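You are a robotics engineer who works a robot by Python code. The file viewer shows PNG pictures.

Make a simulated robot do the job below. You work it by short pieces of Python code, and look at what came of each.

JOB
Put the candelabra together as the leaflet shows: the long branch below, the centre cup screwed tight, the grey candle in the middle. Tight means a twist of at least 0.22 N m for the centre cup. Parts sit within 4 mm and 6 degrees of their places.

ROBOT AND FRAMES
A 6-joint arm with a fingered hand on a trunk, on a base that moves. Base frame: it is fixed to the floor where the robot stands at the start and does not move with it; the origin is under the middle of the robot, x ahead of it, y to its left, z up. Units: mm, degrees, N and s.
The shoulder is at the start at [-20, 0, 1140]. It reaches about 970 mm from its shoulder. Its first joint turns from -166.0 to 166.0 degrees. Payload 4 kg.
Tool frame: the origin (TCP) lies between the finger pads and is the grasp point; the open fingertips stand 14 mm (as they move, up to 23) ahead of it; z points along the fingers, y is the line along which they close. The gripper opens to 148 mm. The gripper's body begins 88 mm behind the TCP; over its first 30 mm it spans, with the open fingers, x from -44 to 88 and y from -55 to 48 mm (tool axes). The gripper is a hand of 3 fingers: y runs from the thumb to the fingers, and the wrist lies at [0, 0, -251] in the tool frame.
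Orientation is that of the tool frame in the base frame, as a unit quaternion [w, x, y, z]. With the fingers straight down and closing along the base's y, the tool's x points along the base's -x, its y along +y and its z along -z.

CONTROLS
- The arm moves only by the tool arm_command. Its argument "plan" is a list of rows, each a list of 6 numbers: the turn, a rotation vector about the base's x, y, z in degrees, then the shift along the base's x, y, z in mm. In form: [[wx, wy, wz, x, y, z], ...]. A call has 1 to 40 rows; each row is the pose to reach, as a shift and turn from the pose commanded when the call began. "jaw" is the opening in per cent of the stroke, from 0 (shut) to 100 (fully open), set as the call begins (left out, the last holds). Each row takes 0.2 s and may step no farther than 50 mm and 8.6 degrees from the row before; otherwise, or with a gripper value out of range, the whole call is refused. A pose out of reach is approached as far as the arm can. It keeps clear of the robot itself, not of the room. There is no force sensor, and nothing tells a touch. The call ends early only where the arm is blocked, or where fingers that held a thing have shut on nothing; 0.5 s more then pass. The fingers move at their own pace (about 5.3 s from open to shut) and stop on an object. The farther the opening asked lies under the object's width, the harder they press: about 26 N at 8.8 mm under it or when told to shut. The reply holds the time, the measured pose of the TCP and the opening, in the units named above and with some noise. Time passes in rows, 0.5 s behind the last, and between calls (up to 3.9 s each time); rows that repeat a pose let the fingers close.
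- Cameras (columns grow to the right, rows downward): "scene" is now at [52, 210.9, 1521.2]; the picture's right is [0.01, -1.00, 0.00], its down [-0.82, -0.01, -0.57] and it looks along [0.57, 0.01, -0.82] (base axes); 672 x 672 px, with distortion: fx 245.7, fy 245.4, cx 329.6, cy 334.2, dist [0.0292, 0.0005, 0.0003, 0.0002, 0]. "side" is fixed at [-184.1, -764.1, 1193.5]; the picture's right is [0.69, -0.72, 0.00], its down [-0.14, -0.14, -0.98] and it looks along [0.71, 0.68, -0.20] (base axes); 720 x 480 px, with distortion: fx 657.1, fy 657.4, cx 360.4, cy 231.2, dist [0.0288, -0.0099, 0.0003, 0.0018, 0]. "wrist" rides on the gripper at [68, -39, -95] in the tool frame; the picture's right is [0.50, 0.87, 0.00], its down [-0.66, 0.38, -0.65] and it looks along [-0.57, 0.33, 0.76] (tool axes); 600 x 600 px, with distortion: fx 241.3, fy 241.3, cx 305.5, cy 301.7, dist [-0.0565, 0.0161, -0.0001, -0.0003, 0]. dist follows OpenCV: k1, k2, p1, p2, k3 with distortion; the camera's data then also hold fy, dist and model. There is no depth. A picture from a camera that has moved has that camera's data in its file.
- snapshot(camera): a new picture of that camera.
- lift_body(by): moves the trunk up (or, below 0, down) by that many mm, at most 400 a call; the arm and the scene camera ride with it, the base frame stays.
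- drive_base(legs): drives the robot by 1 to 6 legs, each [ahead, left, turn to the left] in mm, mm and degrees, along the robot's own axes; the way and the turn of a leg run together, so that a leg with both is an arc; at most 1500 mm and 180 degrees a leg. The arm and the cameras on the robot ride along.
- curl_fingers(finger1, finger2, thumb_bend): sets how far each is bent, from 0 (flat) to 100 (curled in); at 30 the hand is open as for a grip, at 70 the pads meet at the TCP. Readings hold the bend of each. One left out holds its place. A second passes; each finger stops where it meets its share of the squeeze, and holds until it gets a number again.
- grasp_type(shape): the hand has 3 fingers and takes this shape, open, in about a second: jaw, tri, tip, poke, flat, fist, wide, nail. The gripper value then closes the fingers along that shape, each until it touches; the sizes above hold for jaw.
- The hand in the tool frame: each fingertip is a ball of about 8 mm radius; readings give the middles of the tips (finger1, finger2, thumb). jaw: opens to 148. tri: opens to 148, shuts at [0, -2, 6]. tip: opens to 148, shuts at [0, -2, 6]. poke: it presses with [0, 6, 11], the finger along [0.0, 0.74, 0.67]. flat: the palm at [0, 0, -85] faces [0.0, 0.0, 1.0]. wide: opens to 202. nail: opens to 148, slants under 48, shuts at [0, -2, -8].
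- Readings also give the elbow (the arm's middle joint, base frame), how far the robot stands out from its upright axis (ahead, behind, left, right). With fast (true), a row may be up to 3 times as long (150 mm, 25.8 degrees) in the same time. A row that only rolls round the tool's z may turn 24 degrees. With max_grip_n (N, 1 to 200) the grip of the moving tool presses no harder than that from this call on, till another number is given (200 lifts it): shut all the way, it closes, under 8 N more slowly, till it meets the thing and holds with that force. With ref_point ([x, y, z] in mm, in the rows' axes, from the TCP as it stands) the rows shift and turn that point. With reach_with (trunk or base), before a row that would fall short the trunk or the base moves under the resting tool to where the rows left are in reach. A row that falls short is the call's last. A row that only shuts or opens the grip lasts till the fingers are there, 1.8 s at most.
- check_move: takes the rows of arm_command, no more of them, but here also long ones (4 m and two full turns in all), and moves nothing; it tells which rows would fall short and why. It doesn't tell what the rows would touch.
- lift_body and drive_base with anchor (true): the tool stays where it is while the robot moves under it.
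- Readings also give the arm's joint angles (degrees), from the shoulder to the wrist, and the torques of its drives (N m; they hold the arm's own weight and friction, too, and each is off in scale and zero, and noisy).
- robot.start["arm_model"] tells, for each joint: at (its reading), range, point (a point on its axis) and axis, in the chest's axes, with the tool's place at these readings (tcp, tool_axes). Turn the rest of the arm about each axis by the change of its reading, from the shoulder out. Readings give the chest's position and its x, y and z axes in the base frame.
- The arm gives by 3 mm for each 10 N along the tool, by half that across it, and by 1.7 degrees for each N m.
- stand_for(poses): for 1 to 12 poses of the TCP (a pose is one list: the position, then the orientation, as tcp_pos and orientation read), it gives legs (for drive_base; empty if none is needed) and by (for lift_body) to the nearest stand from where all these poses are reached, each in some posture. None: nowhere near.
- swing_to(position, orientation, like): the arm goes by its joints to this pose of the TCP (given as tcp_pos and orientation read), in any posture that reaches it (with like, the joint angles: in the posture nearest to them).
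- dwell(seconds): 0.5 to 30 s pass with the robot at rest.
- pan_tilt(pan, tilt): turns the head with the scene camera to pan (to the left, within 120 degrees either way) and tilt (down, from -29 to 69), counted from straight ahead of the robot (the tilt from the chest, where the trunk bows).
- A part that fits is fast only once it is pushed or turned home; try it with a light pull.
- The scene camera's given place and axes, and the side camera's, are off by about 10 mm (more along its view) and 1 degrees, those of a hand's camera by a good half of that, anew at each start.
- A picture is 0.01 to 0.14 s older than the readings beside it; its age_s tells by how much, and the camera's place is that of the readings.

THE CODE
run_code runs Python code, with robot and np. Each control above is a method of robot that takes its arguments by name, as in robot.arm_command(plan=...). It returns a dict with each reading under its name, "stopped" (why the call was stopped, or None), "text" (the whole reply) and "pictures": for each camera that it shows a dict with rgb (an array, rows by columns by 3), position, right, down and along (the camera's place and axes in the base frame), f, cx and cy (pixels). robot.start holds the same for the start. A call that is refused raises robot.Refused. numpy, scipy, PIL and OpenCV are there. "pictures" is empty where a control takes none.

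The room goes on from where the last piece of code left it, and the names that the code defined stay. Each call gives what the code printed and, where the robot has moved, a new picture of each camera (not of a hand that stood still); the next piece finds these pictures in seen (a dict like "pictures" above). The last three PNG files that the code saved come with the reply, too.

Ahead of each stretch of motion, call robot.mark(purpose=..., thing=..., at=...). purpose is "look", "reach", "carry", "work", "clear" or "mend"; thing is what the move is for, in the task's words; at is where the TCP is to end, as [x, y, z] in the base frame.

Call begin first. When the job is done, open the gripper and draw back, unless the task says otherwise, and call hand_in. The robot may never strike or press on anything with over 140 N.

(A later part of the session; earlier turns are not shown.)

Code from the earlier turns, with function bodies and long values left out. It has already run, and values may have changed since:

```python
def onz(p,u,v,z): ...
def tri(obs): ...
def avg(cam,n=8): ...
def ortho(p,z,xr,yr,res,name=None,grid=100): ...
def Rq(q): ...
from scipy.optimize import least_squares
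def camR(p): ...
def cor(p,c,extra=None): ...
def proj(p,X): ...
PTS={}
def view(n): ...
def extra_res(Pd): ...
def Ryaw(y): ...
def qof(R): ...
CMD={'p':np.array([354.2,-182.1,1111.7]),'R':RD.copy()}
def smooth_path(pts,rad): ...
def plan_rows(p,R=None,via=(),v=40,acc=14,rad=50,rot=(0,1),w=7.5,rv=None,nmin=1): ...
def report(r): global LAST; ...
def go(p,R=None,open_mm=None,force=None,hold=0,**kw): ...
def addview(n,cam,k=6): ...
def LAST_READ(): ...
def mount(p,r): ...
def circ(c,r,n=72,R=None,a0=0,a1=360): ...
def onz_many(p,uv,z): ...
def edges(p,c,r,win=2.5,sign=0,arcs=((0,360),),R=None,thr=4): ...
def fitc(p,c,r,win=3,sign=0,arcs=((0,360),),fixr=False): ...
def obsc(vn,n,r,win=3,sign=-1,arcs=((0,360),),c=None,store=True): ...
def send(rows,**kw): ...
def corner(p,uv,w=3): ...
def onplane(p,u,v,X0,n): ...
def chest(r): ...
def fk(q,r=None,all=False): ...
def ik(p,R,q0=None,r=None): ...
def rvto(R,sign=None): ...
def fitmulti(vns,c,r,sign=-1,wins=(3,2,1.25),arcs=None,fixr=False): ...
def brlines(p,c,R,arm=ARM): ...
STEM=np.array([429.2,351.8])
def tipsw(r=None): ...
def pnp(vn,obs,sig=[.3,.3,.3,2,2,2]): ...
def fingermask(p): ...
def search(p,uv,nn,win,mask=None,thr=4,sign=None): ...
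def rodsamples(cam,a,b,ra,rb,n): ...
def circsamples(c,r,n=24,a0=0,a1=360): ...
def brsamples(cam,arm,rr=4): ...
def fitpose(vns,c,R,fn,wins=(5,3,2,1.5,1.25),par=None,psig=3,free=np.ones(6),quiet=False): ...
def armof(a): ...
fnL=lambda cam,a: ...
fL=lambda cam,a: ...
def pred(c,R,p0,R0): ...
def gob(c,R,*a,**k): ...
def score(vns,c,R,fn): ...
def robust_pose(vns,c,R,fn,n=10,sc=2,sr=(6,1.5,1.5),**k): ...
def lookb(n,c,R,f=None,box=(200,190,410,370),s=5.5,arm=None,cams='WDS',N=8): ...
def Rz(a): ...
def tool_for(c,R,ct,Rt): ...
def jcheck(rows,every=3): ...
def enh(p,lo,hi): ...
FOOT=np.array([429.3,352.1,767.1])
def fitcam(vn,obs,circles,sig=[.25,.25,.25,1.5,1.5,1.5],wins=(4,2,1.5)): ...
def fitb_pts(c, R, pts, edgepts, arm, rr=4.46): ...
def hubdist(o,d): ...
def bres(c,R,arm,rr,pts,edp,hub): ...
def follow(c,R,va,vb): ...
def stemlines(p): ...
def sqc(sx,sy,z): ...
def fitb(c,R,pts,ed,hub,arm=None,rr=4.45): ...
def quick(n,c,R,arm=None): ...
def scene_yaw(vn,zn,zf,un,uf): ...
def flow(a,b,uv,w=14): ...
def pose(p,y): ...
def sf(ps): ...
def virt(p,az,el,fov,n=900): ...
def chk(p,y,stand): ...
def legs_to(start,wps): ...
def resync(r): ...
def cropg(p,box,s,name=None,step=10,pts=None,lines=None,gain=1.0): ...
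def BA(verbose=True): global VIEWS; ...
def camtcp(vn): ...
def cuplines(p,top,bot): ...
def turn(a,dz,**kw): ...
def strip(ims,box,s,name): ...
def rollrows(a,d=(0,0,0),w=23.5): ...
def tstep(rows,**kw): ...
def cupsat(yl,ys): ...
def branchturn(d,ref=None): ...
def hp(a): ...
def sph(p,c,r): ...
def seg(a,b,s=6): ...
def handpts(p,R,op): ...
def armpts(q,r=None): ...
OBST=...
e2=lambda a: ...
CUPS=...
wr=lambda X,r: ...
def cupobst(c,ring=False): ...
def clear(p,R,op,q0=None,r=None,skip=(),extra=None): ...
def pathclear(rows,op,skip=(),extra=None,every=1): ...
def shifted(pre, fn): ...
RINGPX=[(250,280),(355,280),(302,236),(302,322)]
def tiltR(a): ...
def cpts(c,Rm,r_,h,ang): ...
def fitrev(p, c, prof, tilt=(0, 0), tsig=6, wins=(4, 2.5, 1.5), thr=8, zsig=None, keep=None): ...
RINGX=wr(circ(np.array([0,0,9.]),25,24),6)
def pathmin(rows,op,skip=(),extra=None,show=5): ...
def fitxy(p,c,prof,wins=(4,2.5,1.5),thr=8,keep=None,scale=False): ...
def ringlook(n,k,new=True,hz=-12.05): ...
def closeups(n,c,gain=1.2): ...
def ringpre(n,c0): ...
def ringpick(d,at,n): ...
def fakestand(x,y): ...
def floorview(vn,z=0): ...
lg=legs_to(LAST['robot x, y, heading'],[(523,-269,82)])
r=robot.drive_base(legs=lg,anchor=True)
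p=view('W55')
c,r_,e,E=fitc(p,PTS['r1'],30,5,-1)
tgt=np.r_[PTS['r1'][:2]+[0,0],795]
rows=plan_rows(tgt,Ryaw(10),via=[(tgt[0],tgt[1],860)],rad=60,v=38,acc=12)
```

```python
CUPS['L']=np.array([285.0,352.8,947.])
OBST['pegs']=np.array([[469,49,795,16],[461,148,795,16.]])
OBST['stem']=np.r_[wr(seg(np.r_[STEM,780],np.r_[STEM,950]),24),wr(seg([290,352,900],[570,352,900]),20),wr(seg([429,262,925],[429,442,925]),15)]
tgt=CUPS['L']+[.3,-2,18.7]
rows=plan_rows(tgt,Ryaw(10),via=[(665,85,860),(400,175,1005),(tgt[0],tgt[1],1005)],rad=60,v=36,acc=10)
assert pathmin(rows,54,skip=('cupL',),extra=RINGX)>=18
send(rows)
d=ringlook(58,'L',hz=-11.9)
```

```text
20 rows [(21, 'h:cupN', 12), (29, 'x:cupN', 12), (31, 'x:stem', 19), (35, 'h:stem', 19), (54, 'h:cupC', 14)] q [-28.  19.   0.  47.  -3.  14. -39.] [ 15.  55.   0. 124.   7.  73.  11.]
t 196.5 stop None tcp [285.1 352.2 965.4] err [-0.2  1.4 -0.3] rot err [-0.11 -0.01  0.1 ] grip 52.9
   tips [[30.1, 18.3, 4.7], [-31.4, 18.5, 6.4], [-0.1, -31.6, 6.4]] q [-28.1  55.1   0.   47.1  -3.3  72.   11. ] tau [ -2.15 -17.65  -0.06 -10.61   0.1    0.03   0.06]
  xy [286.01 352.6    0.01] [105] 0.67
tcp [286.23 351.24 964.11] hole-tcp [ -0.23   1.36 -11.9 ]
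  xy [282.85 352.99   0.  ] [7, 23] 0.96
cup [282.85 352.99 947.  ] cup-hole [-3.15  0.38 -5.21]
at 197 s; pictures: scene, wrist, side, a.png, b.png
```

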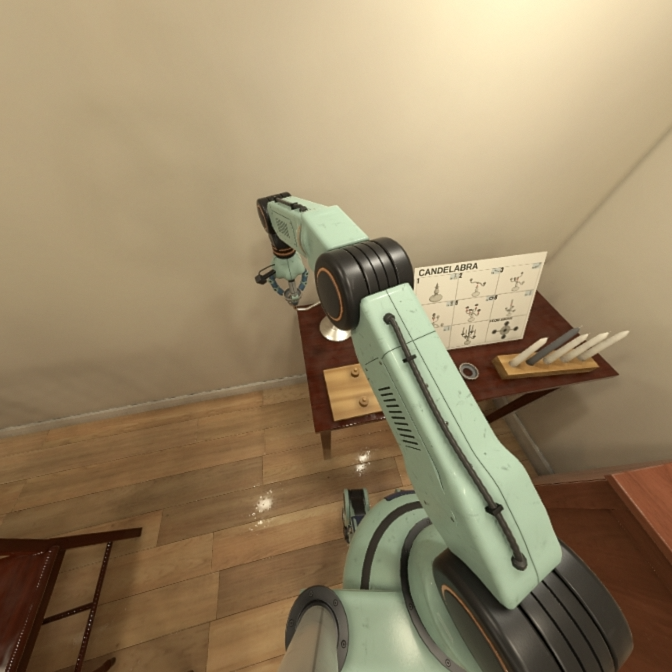

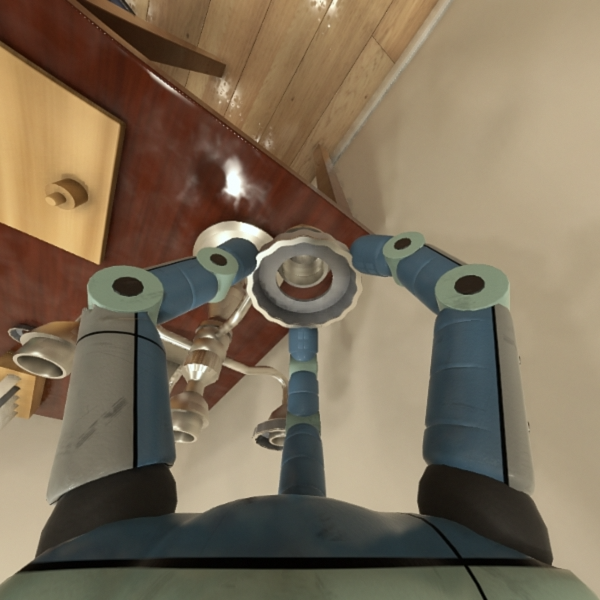

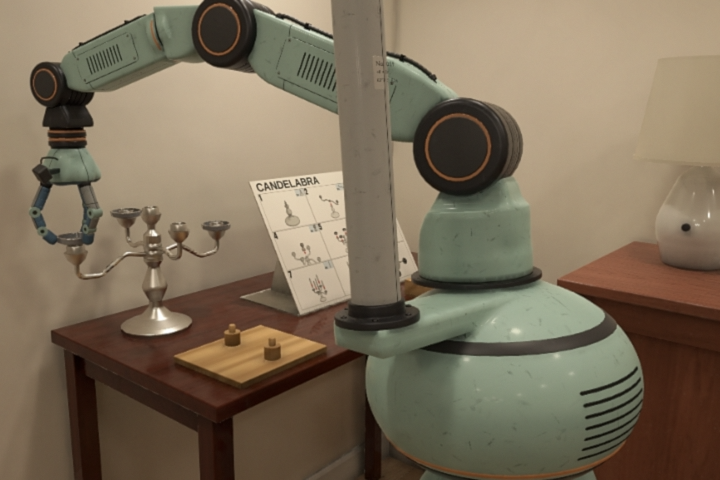

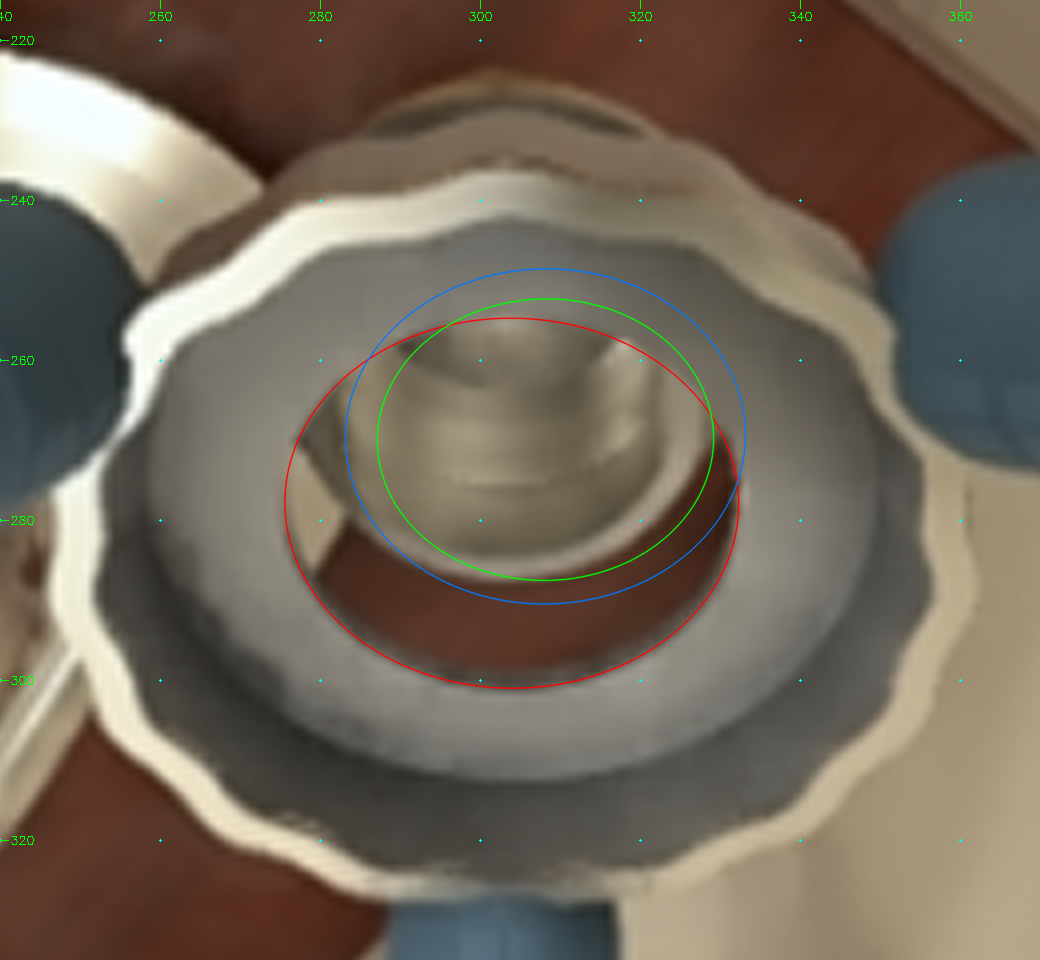

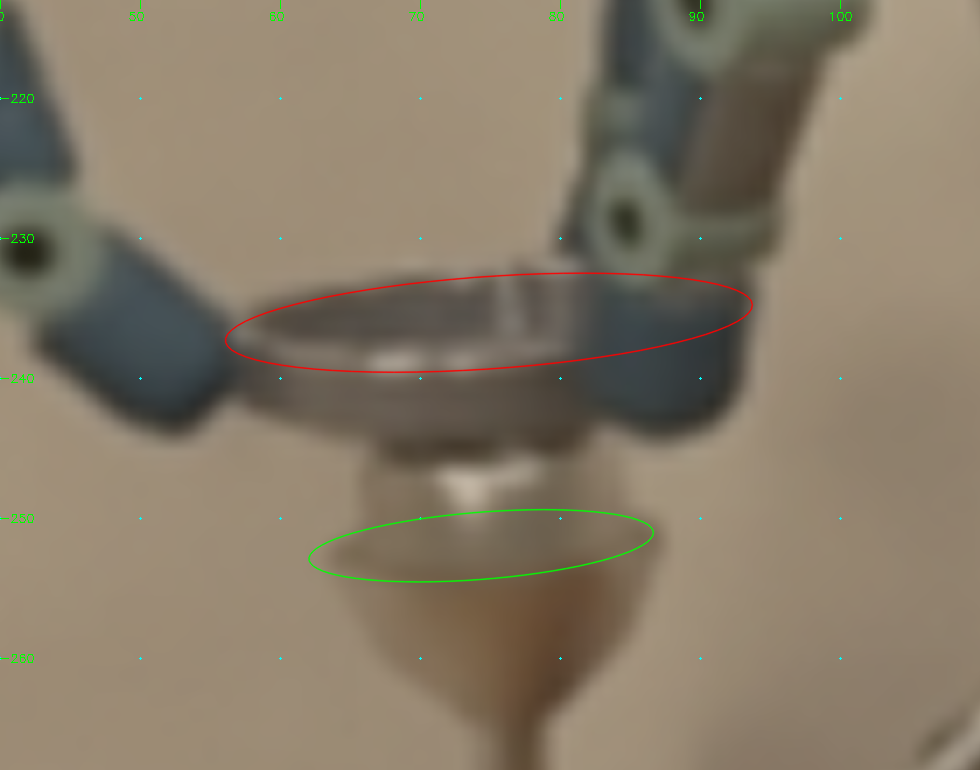

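```python
def manual(vn,uvs,z,r_):
    p=view(vn);X=np.array([onz(p,u,v,z) for u,v in uvs]);s=least_squares(lambda c:np.hypot(*(X[:,:2]-c).T)-r_,onz(p,303,268,z)[:2]);return s.x.round(2),s.fun.round(2)
for z in (945,946,947):print(z,manual('W58',[(327.5,268),(303,287.7),(290,284.2),(320,281.5),(312,286.3)],z,13.85))
p=view('W58');print(fitc(p,FOOT,65.8,4,-1,arcs=((160,300),),fixr=True)[:3])
for k in 'N':print(fitc(p,CUPS[k],11.65,3,1,fixr=True)[:3])
print(fitc(p,PTS['peg'],5,3,0)[:3],PTS['peg'],onz(p,124.5,122,771),PTS['bNL'])
```

```text
945 (array([284.27, 350.33]), array([-0.03,  0.12, -0.16, -0.15,  0.13]))
946 (array([283.71, 349.78]), array([-0.08,  0.12, -0.21, -0.13,  0.16]))
947 (array([283.14, 349.24]), array([-0.13,  0.13, -0.26, -0.11,  0.18]))
(array([428.94, 351.17, 767.1 ]), 65.8, np.float64(0.19096812233049576))
(array([429.72, 258.96, 979.  ]), 11.65, np.float64(0.34846344201227897))
(array([459.58, 147.92, 806.28]), np.float64(4.487714476369091), np.float64(0.14959789287825487)) [460.7  148.52 806.28] [352.82 177.09 771.  ] [358.48 173.66 770.99]
at 197 s; pictures: none, as the robot has not moved
```

```python
send([[0,0,0,-1.5,-1.9,-.3],[0,0,0,-1.9,-2.4,-2],[0,0,0,-1.9,-2.4,-4.5],[0,0,0,-1.9,-2.4,-6.5]])
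addview('W59','wrist');addview('D59','side')
FIX=[(179,229),(216,229),(150,214)]
print(flow(view('W58'),view('W59'),RINGPX),flow(view('D56'),view('D59'),FIX,w=7),camtcp('W59'))
closeups(59,CUPS['L'])
```

```text
t 197.6 stop None tcp [282.6 347.5 959.7] err [-0.8 -0.9  0.5] rot err [-0.11 -0.01  0.1 ] grip 52.9
   tips [[30.1, 18.3, 4.7], [-31.4, 18.5, 6.4], [-0.1, -31.6, 6.4]] q [-28.3  54.7   0.   49.   -3.3  70.6  11.3] tau [ -2.69 -17.94  -0.03 -10.87   0.11   0.04   0.06]
[[-0.01  0.04]
 [ 0.01  0.12]
 [-0.04  0.12]
 [-0.09 -0.04]] [[-0.05  0.18]
 [ 0.21  0.04]
 [-0.03  0.05]] [283.33 347.94 960.11]
at 198 s; pictures: scene, wrist, side, a.png, b.png
```

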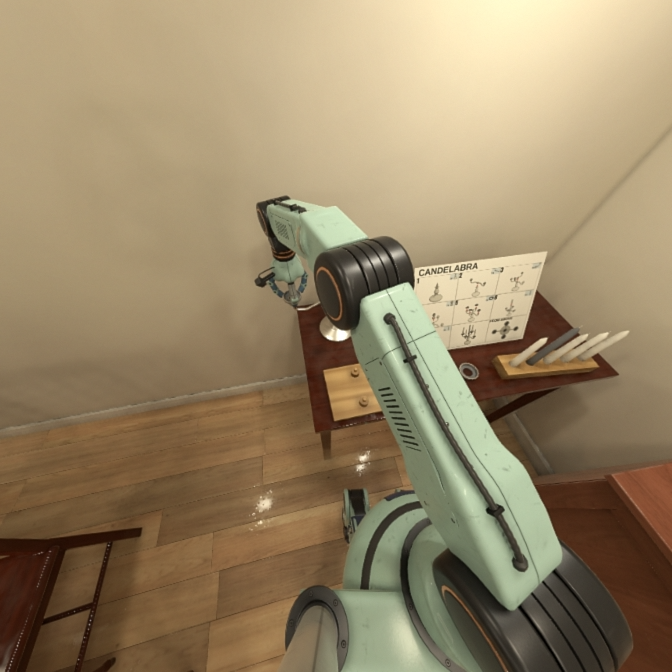

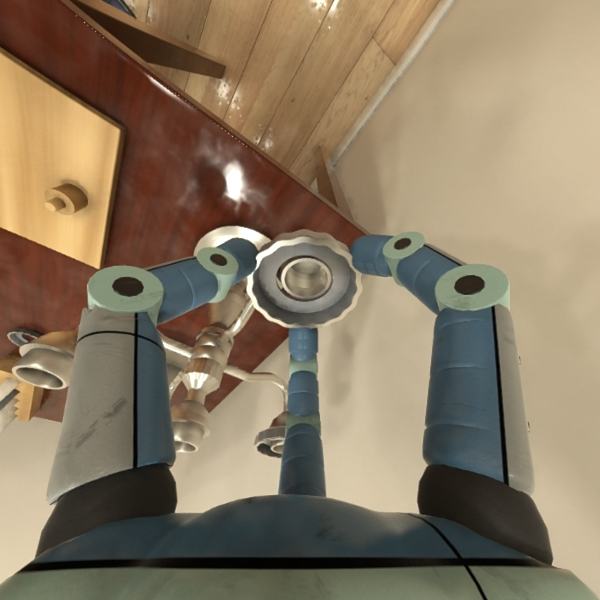

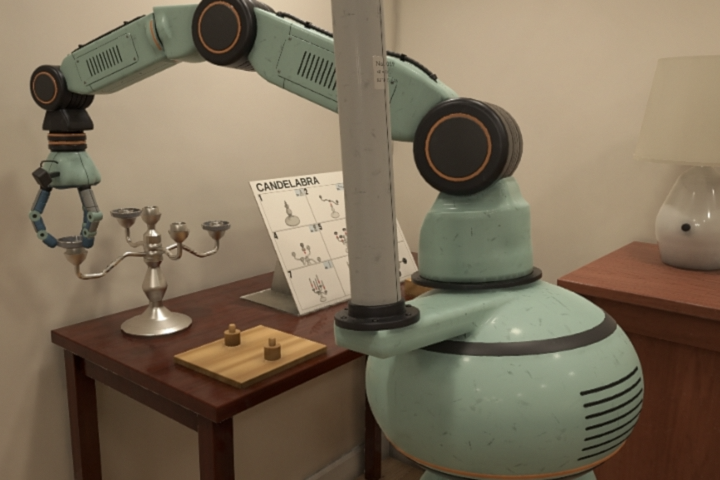

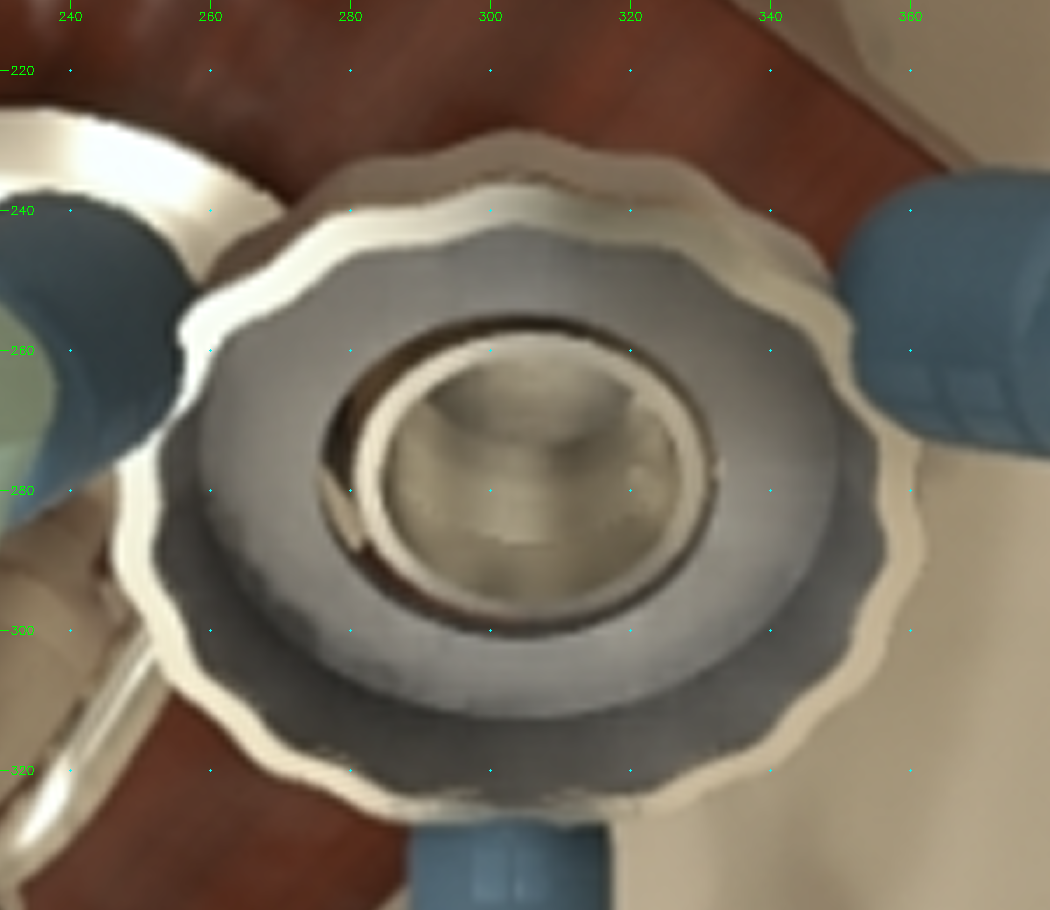

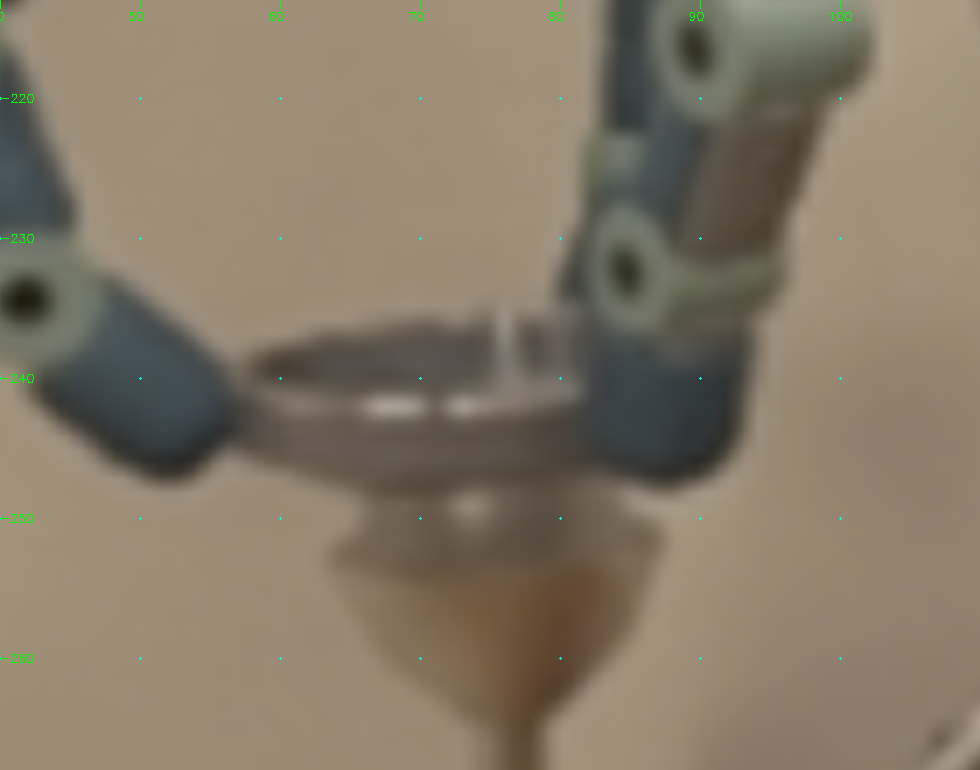

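```python
send([[0,0,0,-.3,1,-2],[0,0,0,-.3,1,-6],[0,0,0,-.3,1,-9.5],[0,0,0,-.3,1,-11.3]])
addview('W60','wrist');addview('D60','side')
f=flow(view('D56'),view('D60'),FIX,w=7);print(f,camtcp('W60'),flow(view('W59'),view('W60'),RINGPX));closeups(60,CUPS['L'])
assert np.abs(f).max()<.6 and camtcp('W60')[2]<950.5
OBST['cupL']=cupobst(CUPS['L'],True)
robot.mark(purpose='clear',thing='drip ring',at=(CMD['p']+[1,-3,38]).tolist())
send([[0,0,0,0,0,z] for z in (.3,.6,1,2,10,24)]+[[0,0,0,1,-3,38]],jaw=74/1.48)
addview('W61','wrist')
robot.mark(purpose='reach',thing='drip ring',at=[836,113,775])
tgt=np.r_[PTS['r2'][:2]+[-1,0],795]
rows=plan_rows(tgt,Ryaw(0),via=[(292,330,1010),(400,170,1010),(tgt[0],tgt[1],860)],rad=60,v=40,acc=12)
assert pathmin(rows,74,skip=('cupL',))>=16
send(rows)
dy,dx=ringpre(62,PTS['r2'])
cropg(view('D62'),(50,195,240,275),8,'c.png',step=20)
```

```text
t 198.5 stop None tcp [283.3 350.1 947.7] err [ 0.2  0.7 -0.2] rot err [-0.11 -0.01  0.1 ] grip 52.7
   tips [[30.0, 17.4, 5.6], [-31.4, 18.5, 6.4], [0.5, -33.1, 6.7]] q [-28.2  55.8   0.   48.7  -3.3  69.7  11.3] tau [ -1.73 -16.39   0.14 -10.25   0.27  -0.02  -0.02]
[[-0.06  0.26]
 [ 0.32  0.02]
 [-0.02  0.13]] [282.53 348.84 948.91] [[-0.59  0.06]
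 [-0.51 -0.07]
 [-0.79 -0.04]
 [-0.23 -0.07]]
t 200.9 stop None tcp [284.5 344.4 985.9] err [ 0.4 -2.  -0. ] rot err [-0.01  0.11  0.1 ] grip 73.8
   tips [[38.9, 23.7, 6.9], [-39.1, 22.5, 4.8], [-0.1, -44.2, 6.3]] q [-28.4  52.7   0.   48.7  -3.3  72.8  11.2] tau [ -2.54 -16.72   0.05 -10.98   0.16   0.13   0.03]
22 rows [(21, 'h:cupN', 5), (53, 'h:cupC', 3), (59, 'h:stem', 0), (64, 'h:c0', 20), (66, 'h:leaf', 21)] q [-28.  19.   0.  50.  -3.  28. -44.] [ 30.  52.   0. 115.   7.  73.  12.]
t 205.8 stop None tcp [835.4 113.  795.9] err [ 0.28 -0.29  0.9 ] rot err [-0.11 -0.    0.11] grip 73.8
   tips [[38.9, 23.7, 6.9], [-39.1, 22.5, 4.8], [-0.1, -44.2, 6.3]] q [ 29.8  47.3   0.   99.2   7.   27.9 -43.8] tau [  2.05 -13.26  -0.01  -6.51   0.22   0.16  -0.05]
  rev [835.7  113.3  770.25  -0.15  -0.04] [128, 122] 0.49
  xy [835.47 113.14   0.  ] [125, 125] 0.58
tcp [836.02 112.45 794.62] cmd [835.12 113.29 795.  ] ring-tcp [ -0.55   0.7  -23.82] [ -0.32   0.86 -24.37]
at 206 s; pictures: scene, wrist, side, b.png, a.png, c.png
```

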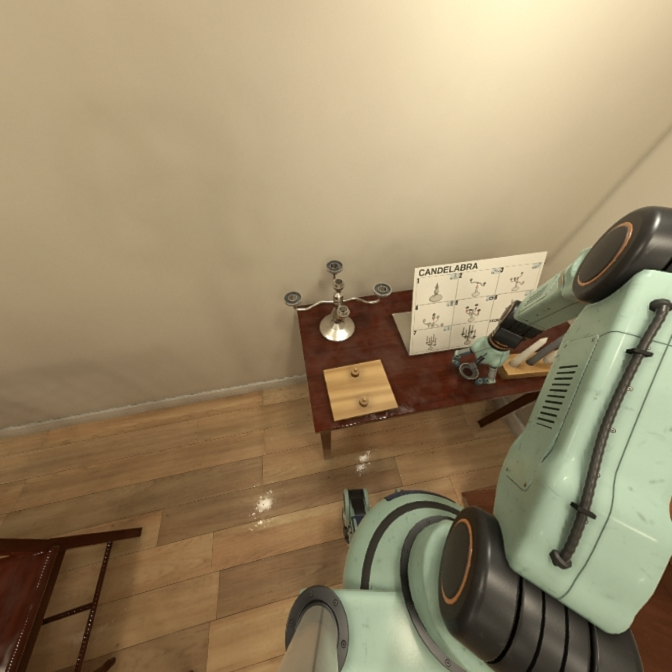

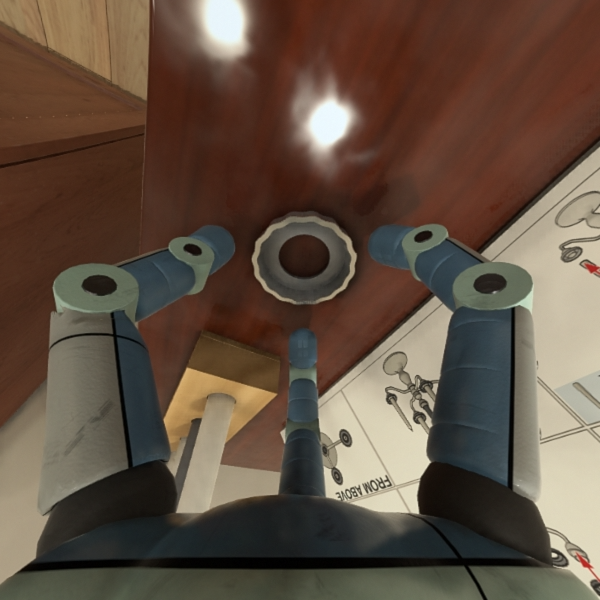

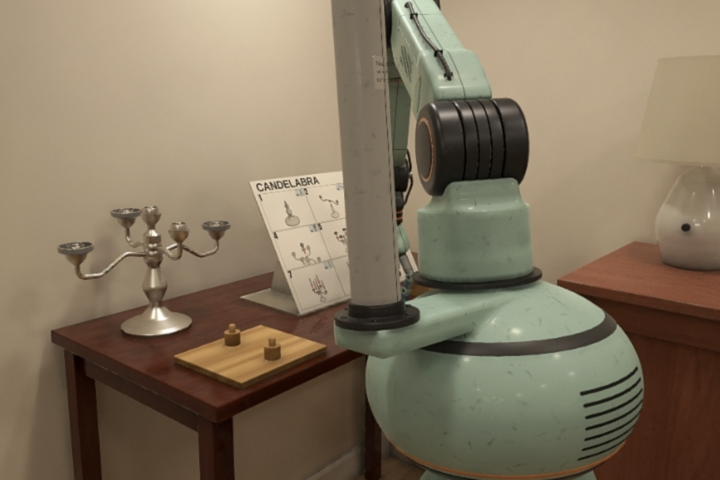

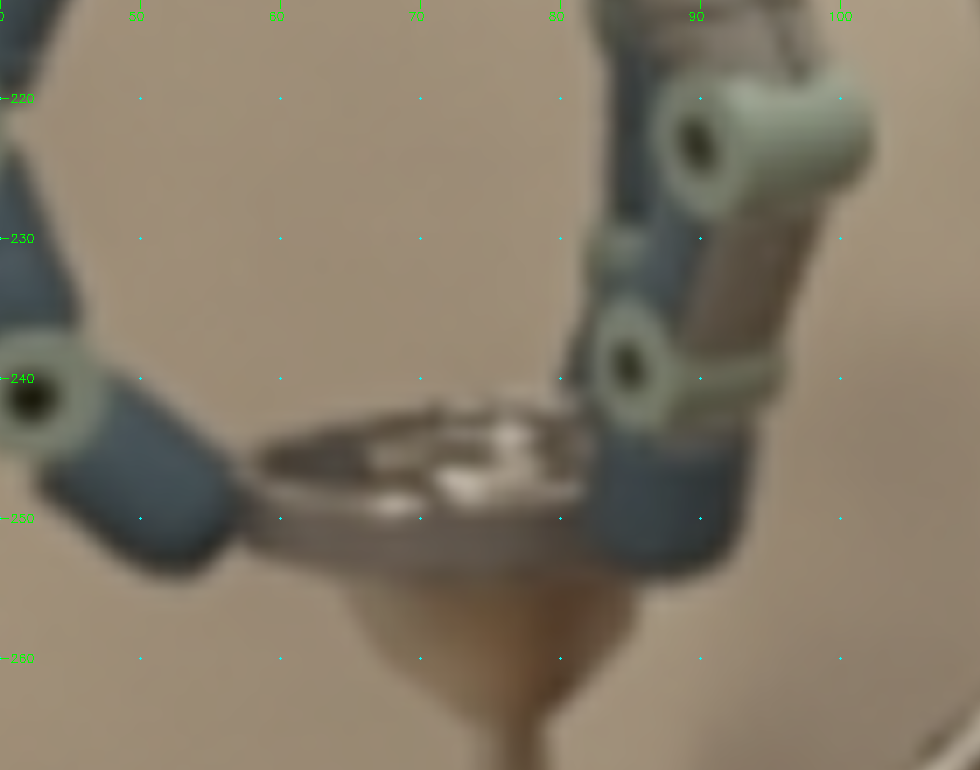

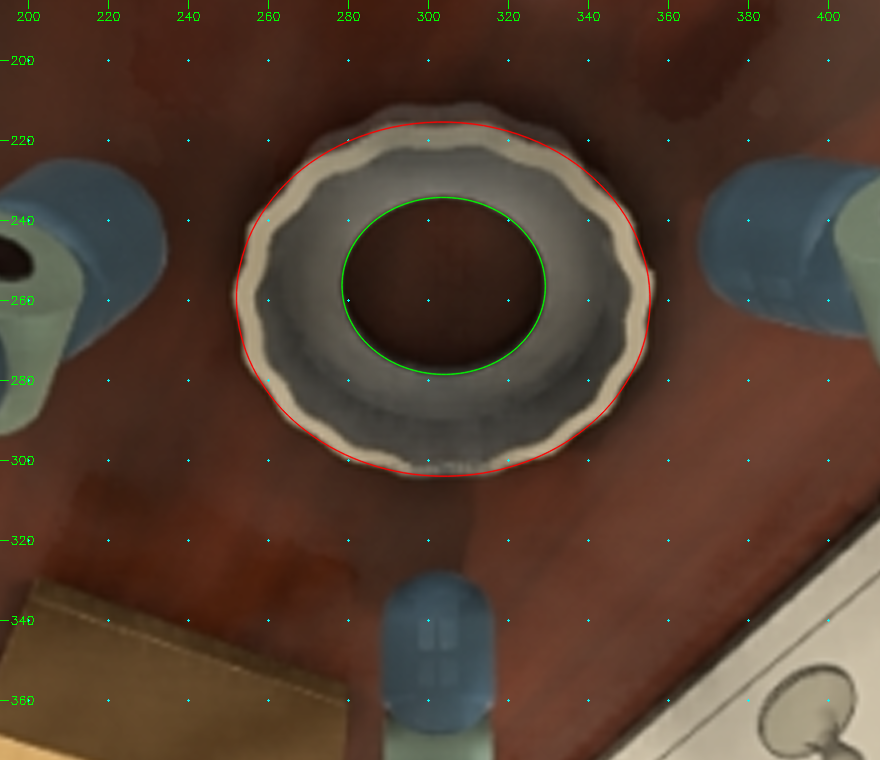

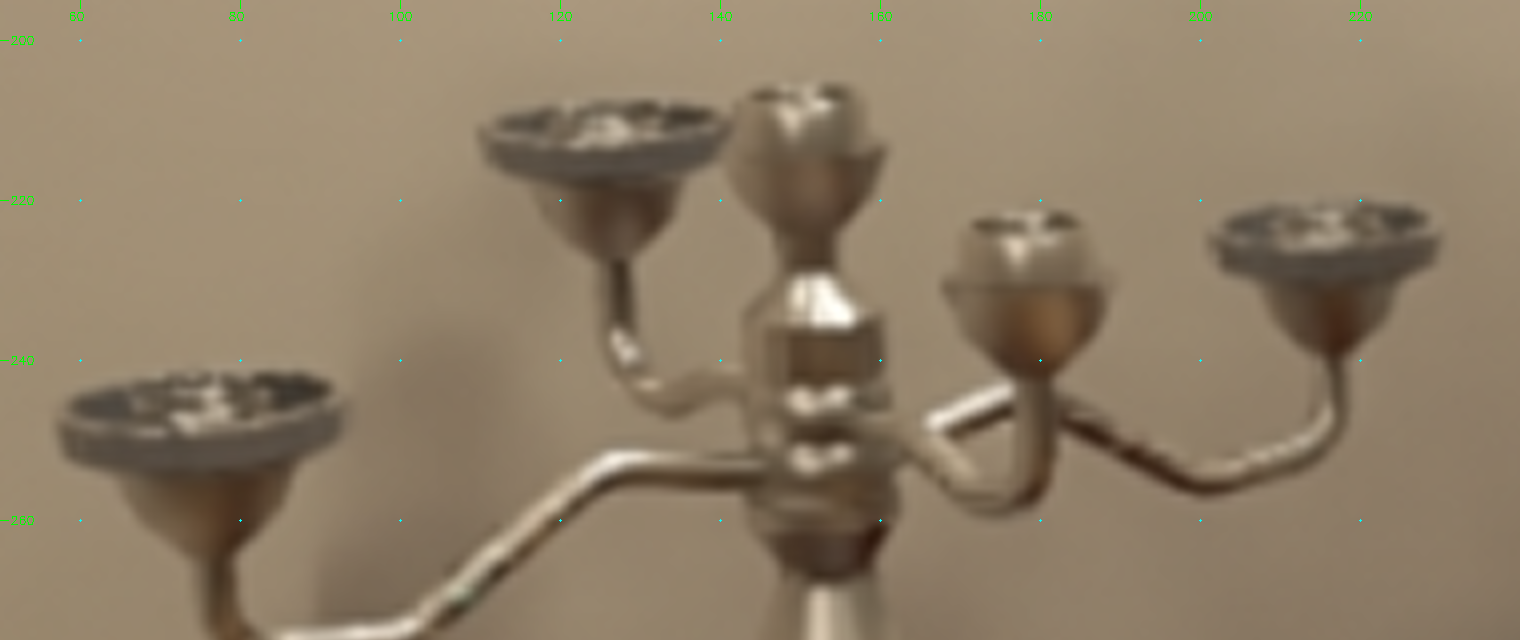

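```python
off,tl=ringpick(np.array([-.4,.7,-19.9]),CUPS['N']+[0,0,1],63)
assert 49<LAST['grip_width']<57 and np.abs(tl).max()<3 and abs(off[2]+3.4)<1.5
tgt=CUPS['N']+[0,-3.0,19]
rows=plan_rows(tgt,Ryaw(0),via=[(825,112,865),(560,190,1030),(tgt[0],tgt[1],1030)],rad=55,v=36,acc=10)
assert pathmin(rows,54,skip=('cupN',),extra=RINGX)>=18
send(rows)
d=ringlook(64,'N',hz=off[2]-8.7)
```

```text
t 206.9 stop None tcp [835.3 113.8 775.5] err [ 0.58 -0.19  0.4 ] rot err [-0.11 -0.    0.11] grip 73.8
   tips [[38.9, 23.7, 6.9], [-39.1, 22.5, 4.8], [-0.1, -44.2, 6.3]] q [ 29.6  49.8   0.   98.2   7.3  26.4 -43.9] tau [  1.28 -14.49   0.11  -6.04   0.14   0.03   0.01]
t 208.3 stop None tcp [835.2 113.8 775.7] err [ 0.48 -0.19  0.6 ] rot err [-0.11 -0.    0.11] grip 53.6
   tips [[30.3, 18.2, 5.9], [-30.5, 16.7, 6.2], [0.0, -34.1, 6.5]] q [ 29.6  49.8   0.   98.2   7.3  26.4 -43.9] tau [  1.3  -14.08   0.14  -6.37   0.13   0.12   0.01]
t 209.5 stop None tcp [835.7 113.6 799.7] err [ 0.98 -0.39 -0.4 ] rot err [-0.11 -0.    0.11] grip 53.6
   tips [[30.3, 18.2, 5.9], [-30.5, 16.7, 6.2], [0.0, -34.1, 6.5]] q [ 29.7  46.6   0.   99.5   6.9  28.3 -43.6] tau [  1.63 -13.85   0.15  -6.47   0.08   0.13   0.06]
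[[0.16 0.48]
 [0.39 0.36]
 [0.17 0.1 ]
 [0.06 0.01]]
  rev [835.65 114.54 795.15   0.03  -0.19] [93, 118] 0.5
[835.32 113.35 799.32] [ 0.33  1.2  -4.17]
19 rows [(43, 'x:stem', 18), (47, 'x:cupC', 18), (50, 'h:stem', 18), (58, 'h:cupC', 18), (68, 'h:c0', 0)] q [-17.  19.   0.  89.  -2.  29. -43.] [ 30.  46.   0. 109.   7.  57.  11.]
t 213.7 stop None tcp [428.8 254.3 997.6] err [ 0.4 -0.9 -0.4] rot err [-0.11 -0.    0.11] grip 53.6
   tips [[30.3, 18.2, 5.9], [-30.5, 16.7, 6.2], [0.0, -34.1, 6.5]] q [-17.4  30.    0.   89.1  -2.5  54.7  10.9] tau [ -2.02 -12.9   -0.19  -9.61   0.29   0.05   0.1 ]
  xy [428.8  254.7    0.08] [119] 0.63
tcp [428.72 254.05 997.72] hole-tcp [  0.08   0.65 -12.87]
  xy [427.74 255.43   0.  ] [61, 65] 0.39
cup [427.74 255.43 979.  ] cup-hole [-1.06  0.74 -5.85]
at 214 s; pictures: scene, wrist, side, a.png, b.png
```

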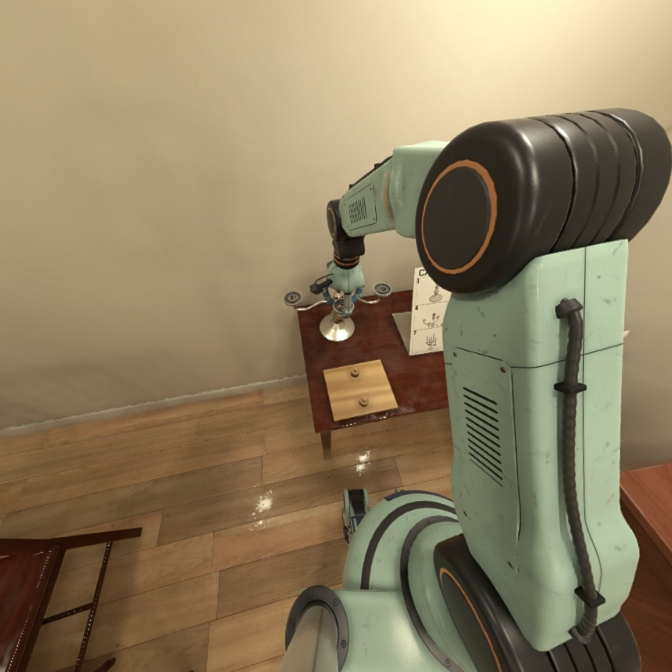

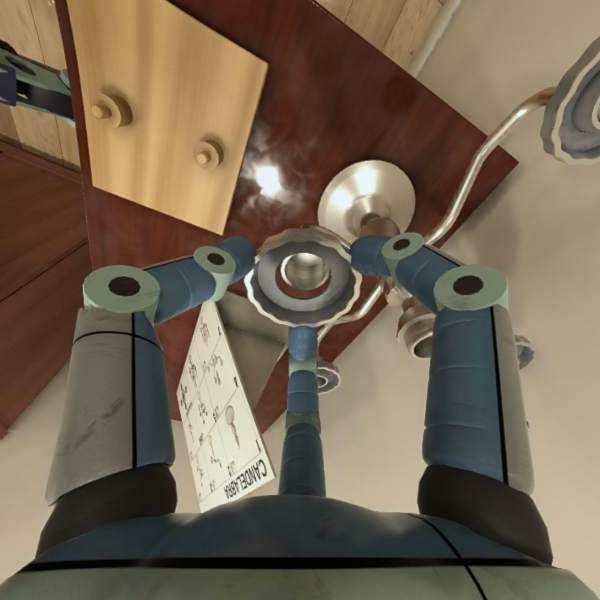

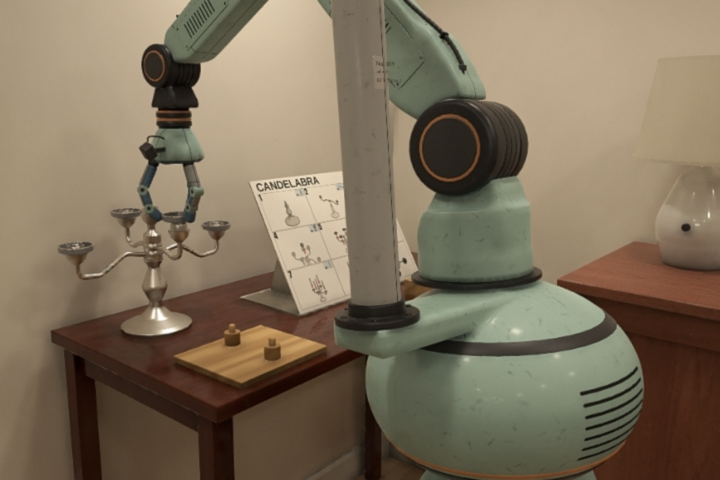

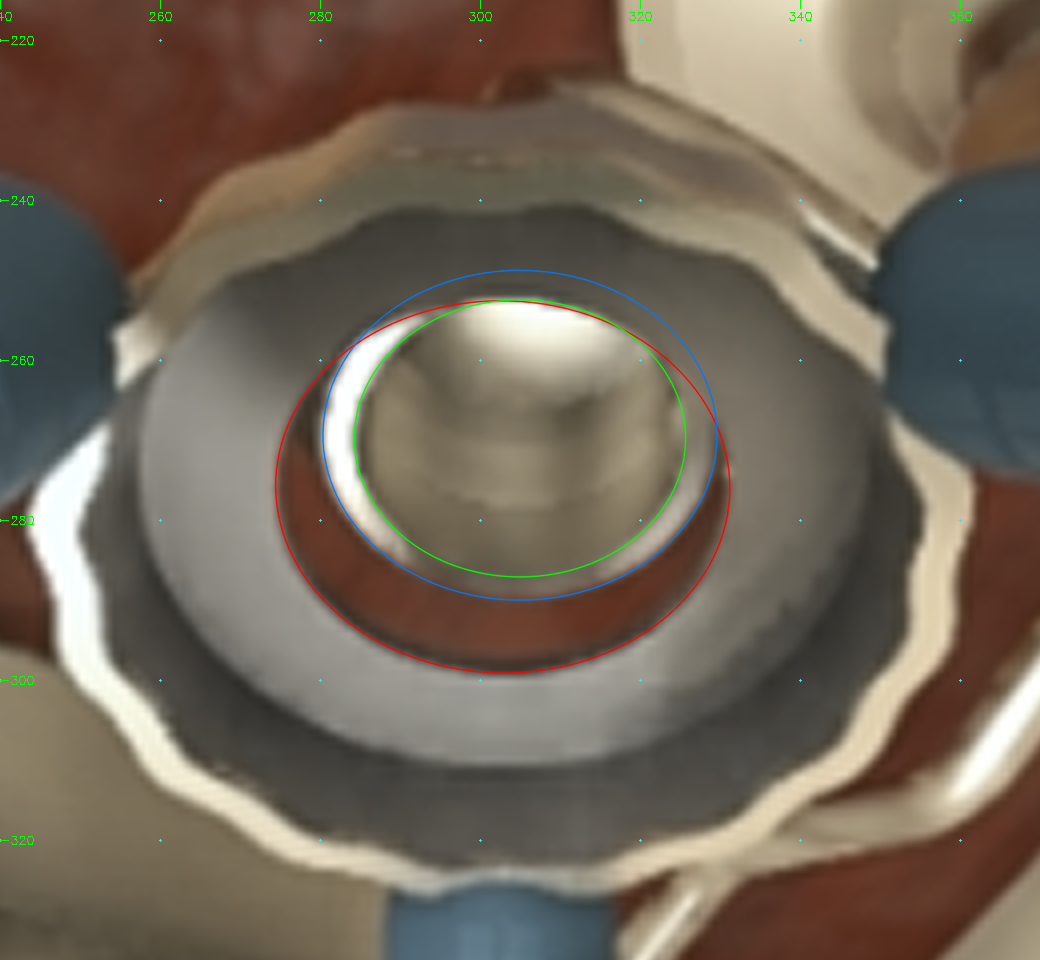

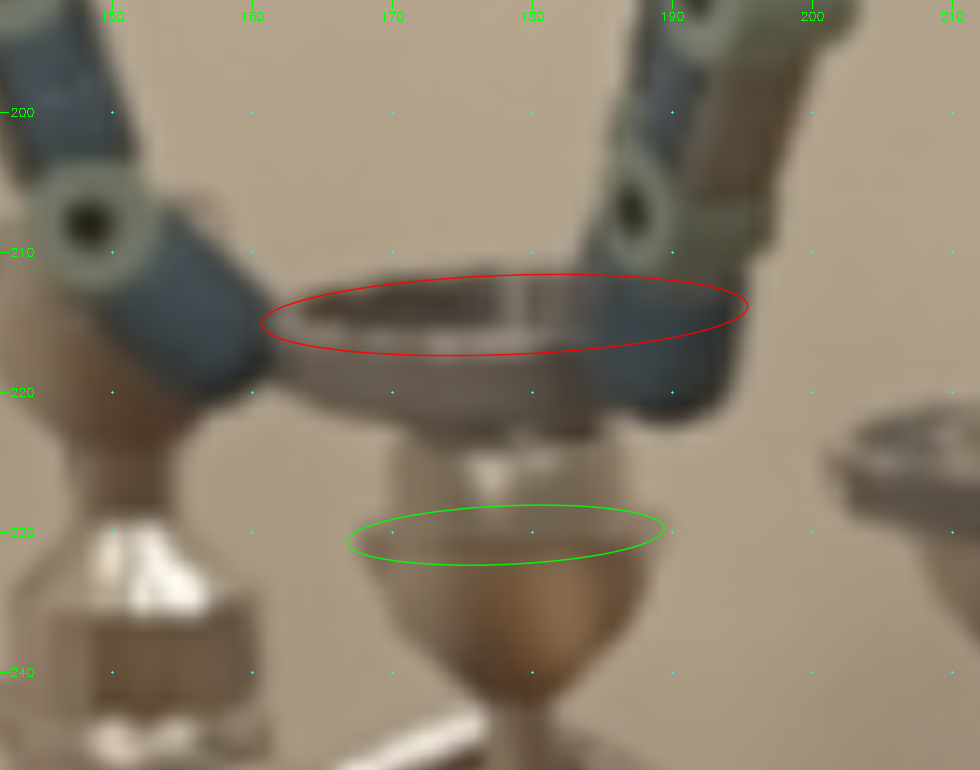

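```python
send([[0,0,0,-.5,.8,-1.5],[0,0,0,-.6,.9,-4.5],[0,0,0,-.6,.9,-7]])
addview('W65','wrist');addview('D65','side')
FIX=[(75,253),(216,229),(126,216)]
print(flow(view('W64'),view('W65'),RINGPX),flow(view('D62'),view('D65'),FIX,w=7),camtcp('W65'))
closeups(65,CUPS['N'])
```

```text
t 214.6 stop None tcp [428.4 255.6 991.2] err [ 0.6 -0.5  0.2] rot err [-0.11 -0.    0.11] grip 53.6
   tips [[30.3, 18.2, 5.9], [-30.5, 16.7, 6.2], [0.0, -34.1, 6.5]] q [-17.5  30.7   0.   89.2  -2.5  53.9  11. ] tau [ -1.44 -13.33  -0.15  -9.27   0.16   0.01  -0.06]
[[-0.01  0.04]
 [-0.   -0.  ]
 [ 2.03  0.01]
 [-0.03  0.02]] [[ 0.03  0.01]
 [ 0.26 -0.21]
 [-0.08 -0.21]] [428.62 256.25 992.02]
at 215 s; pictures: scene, wrist, side, a.png, b.png
```

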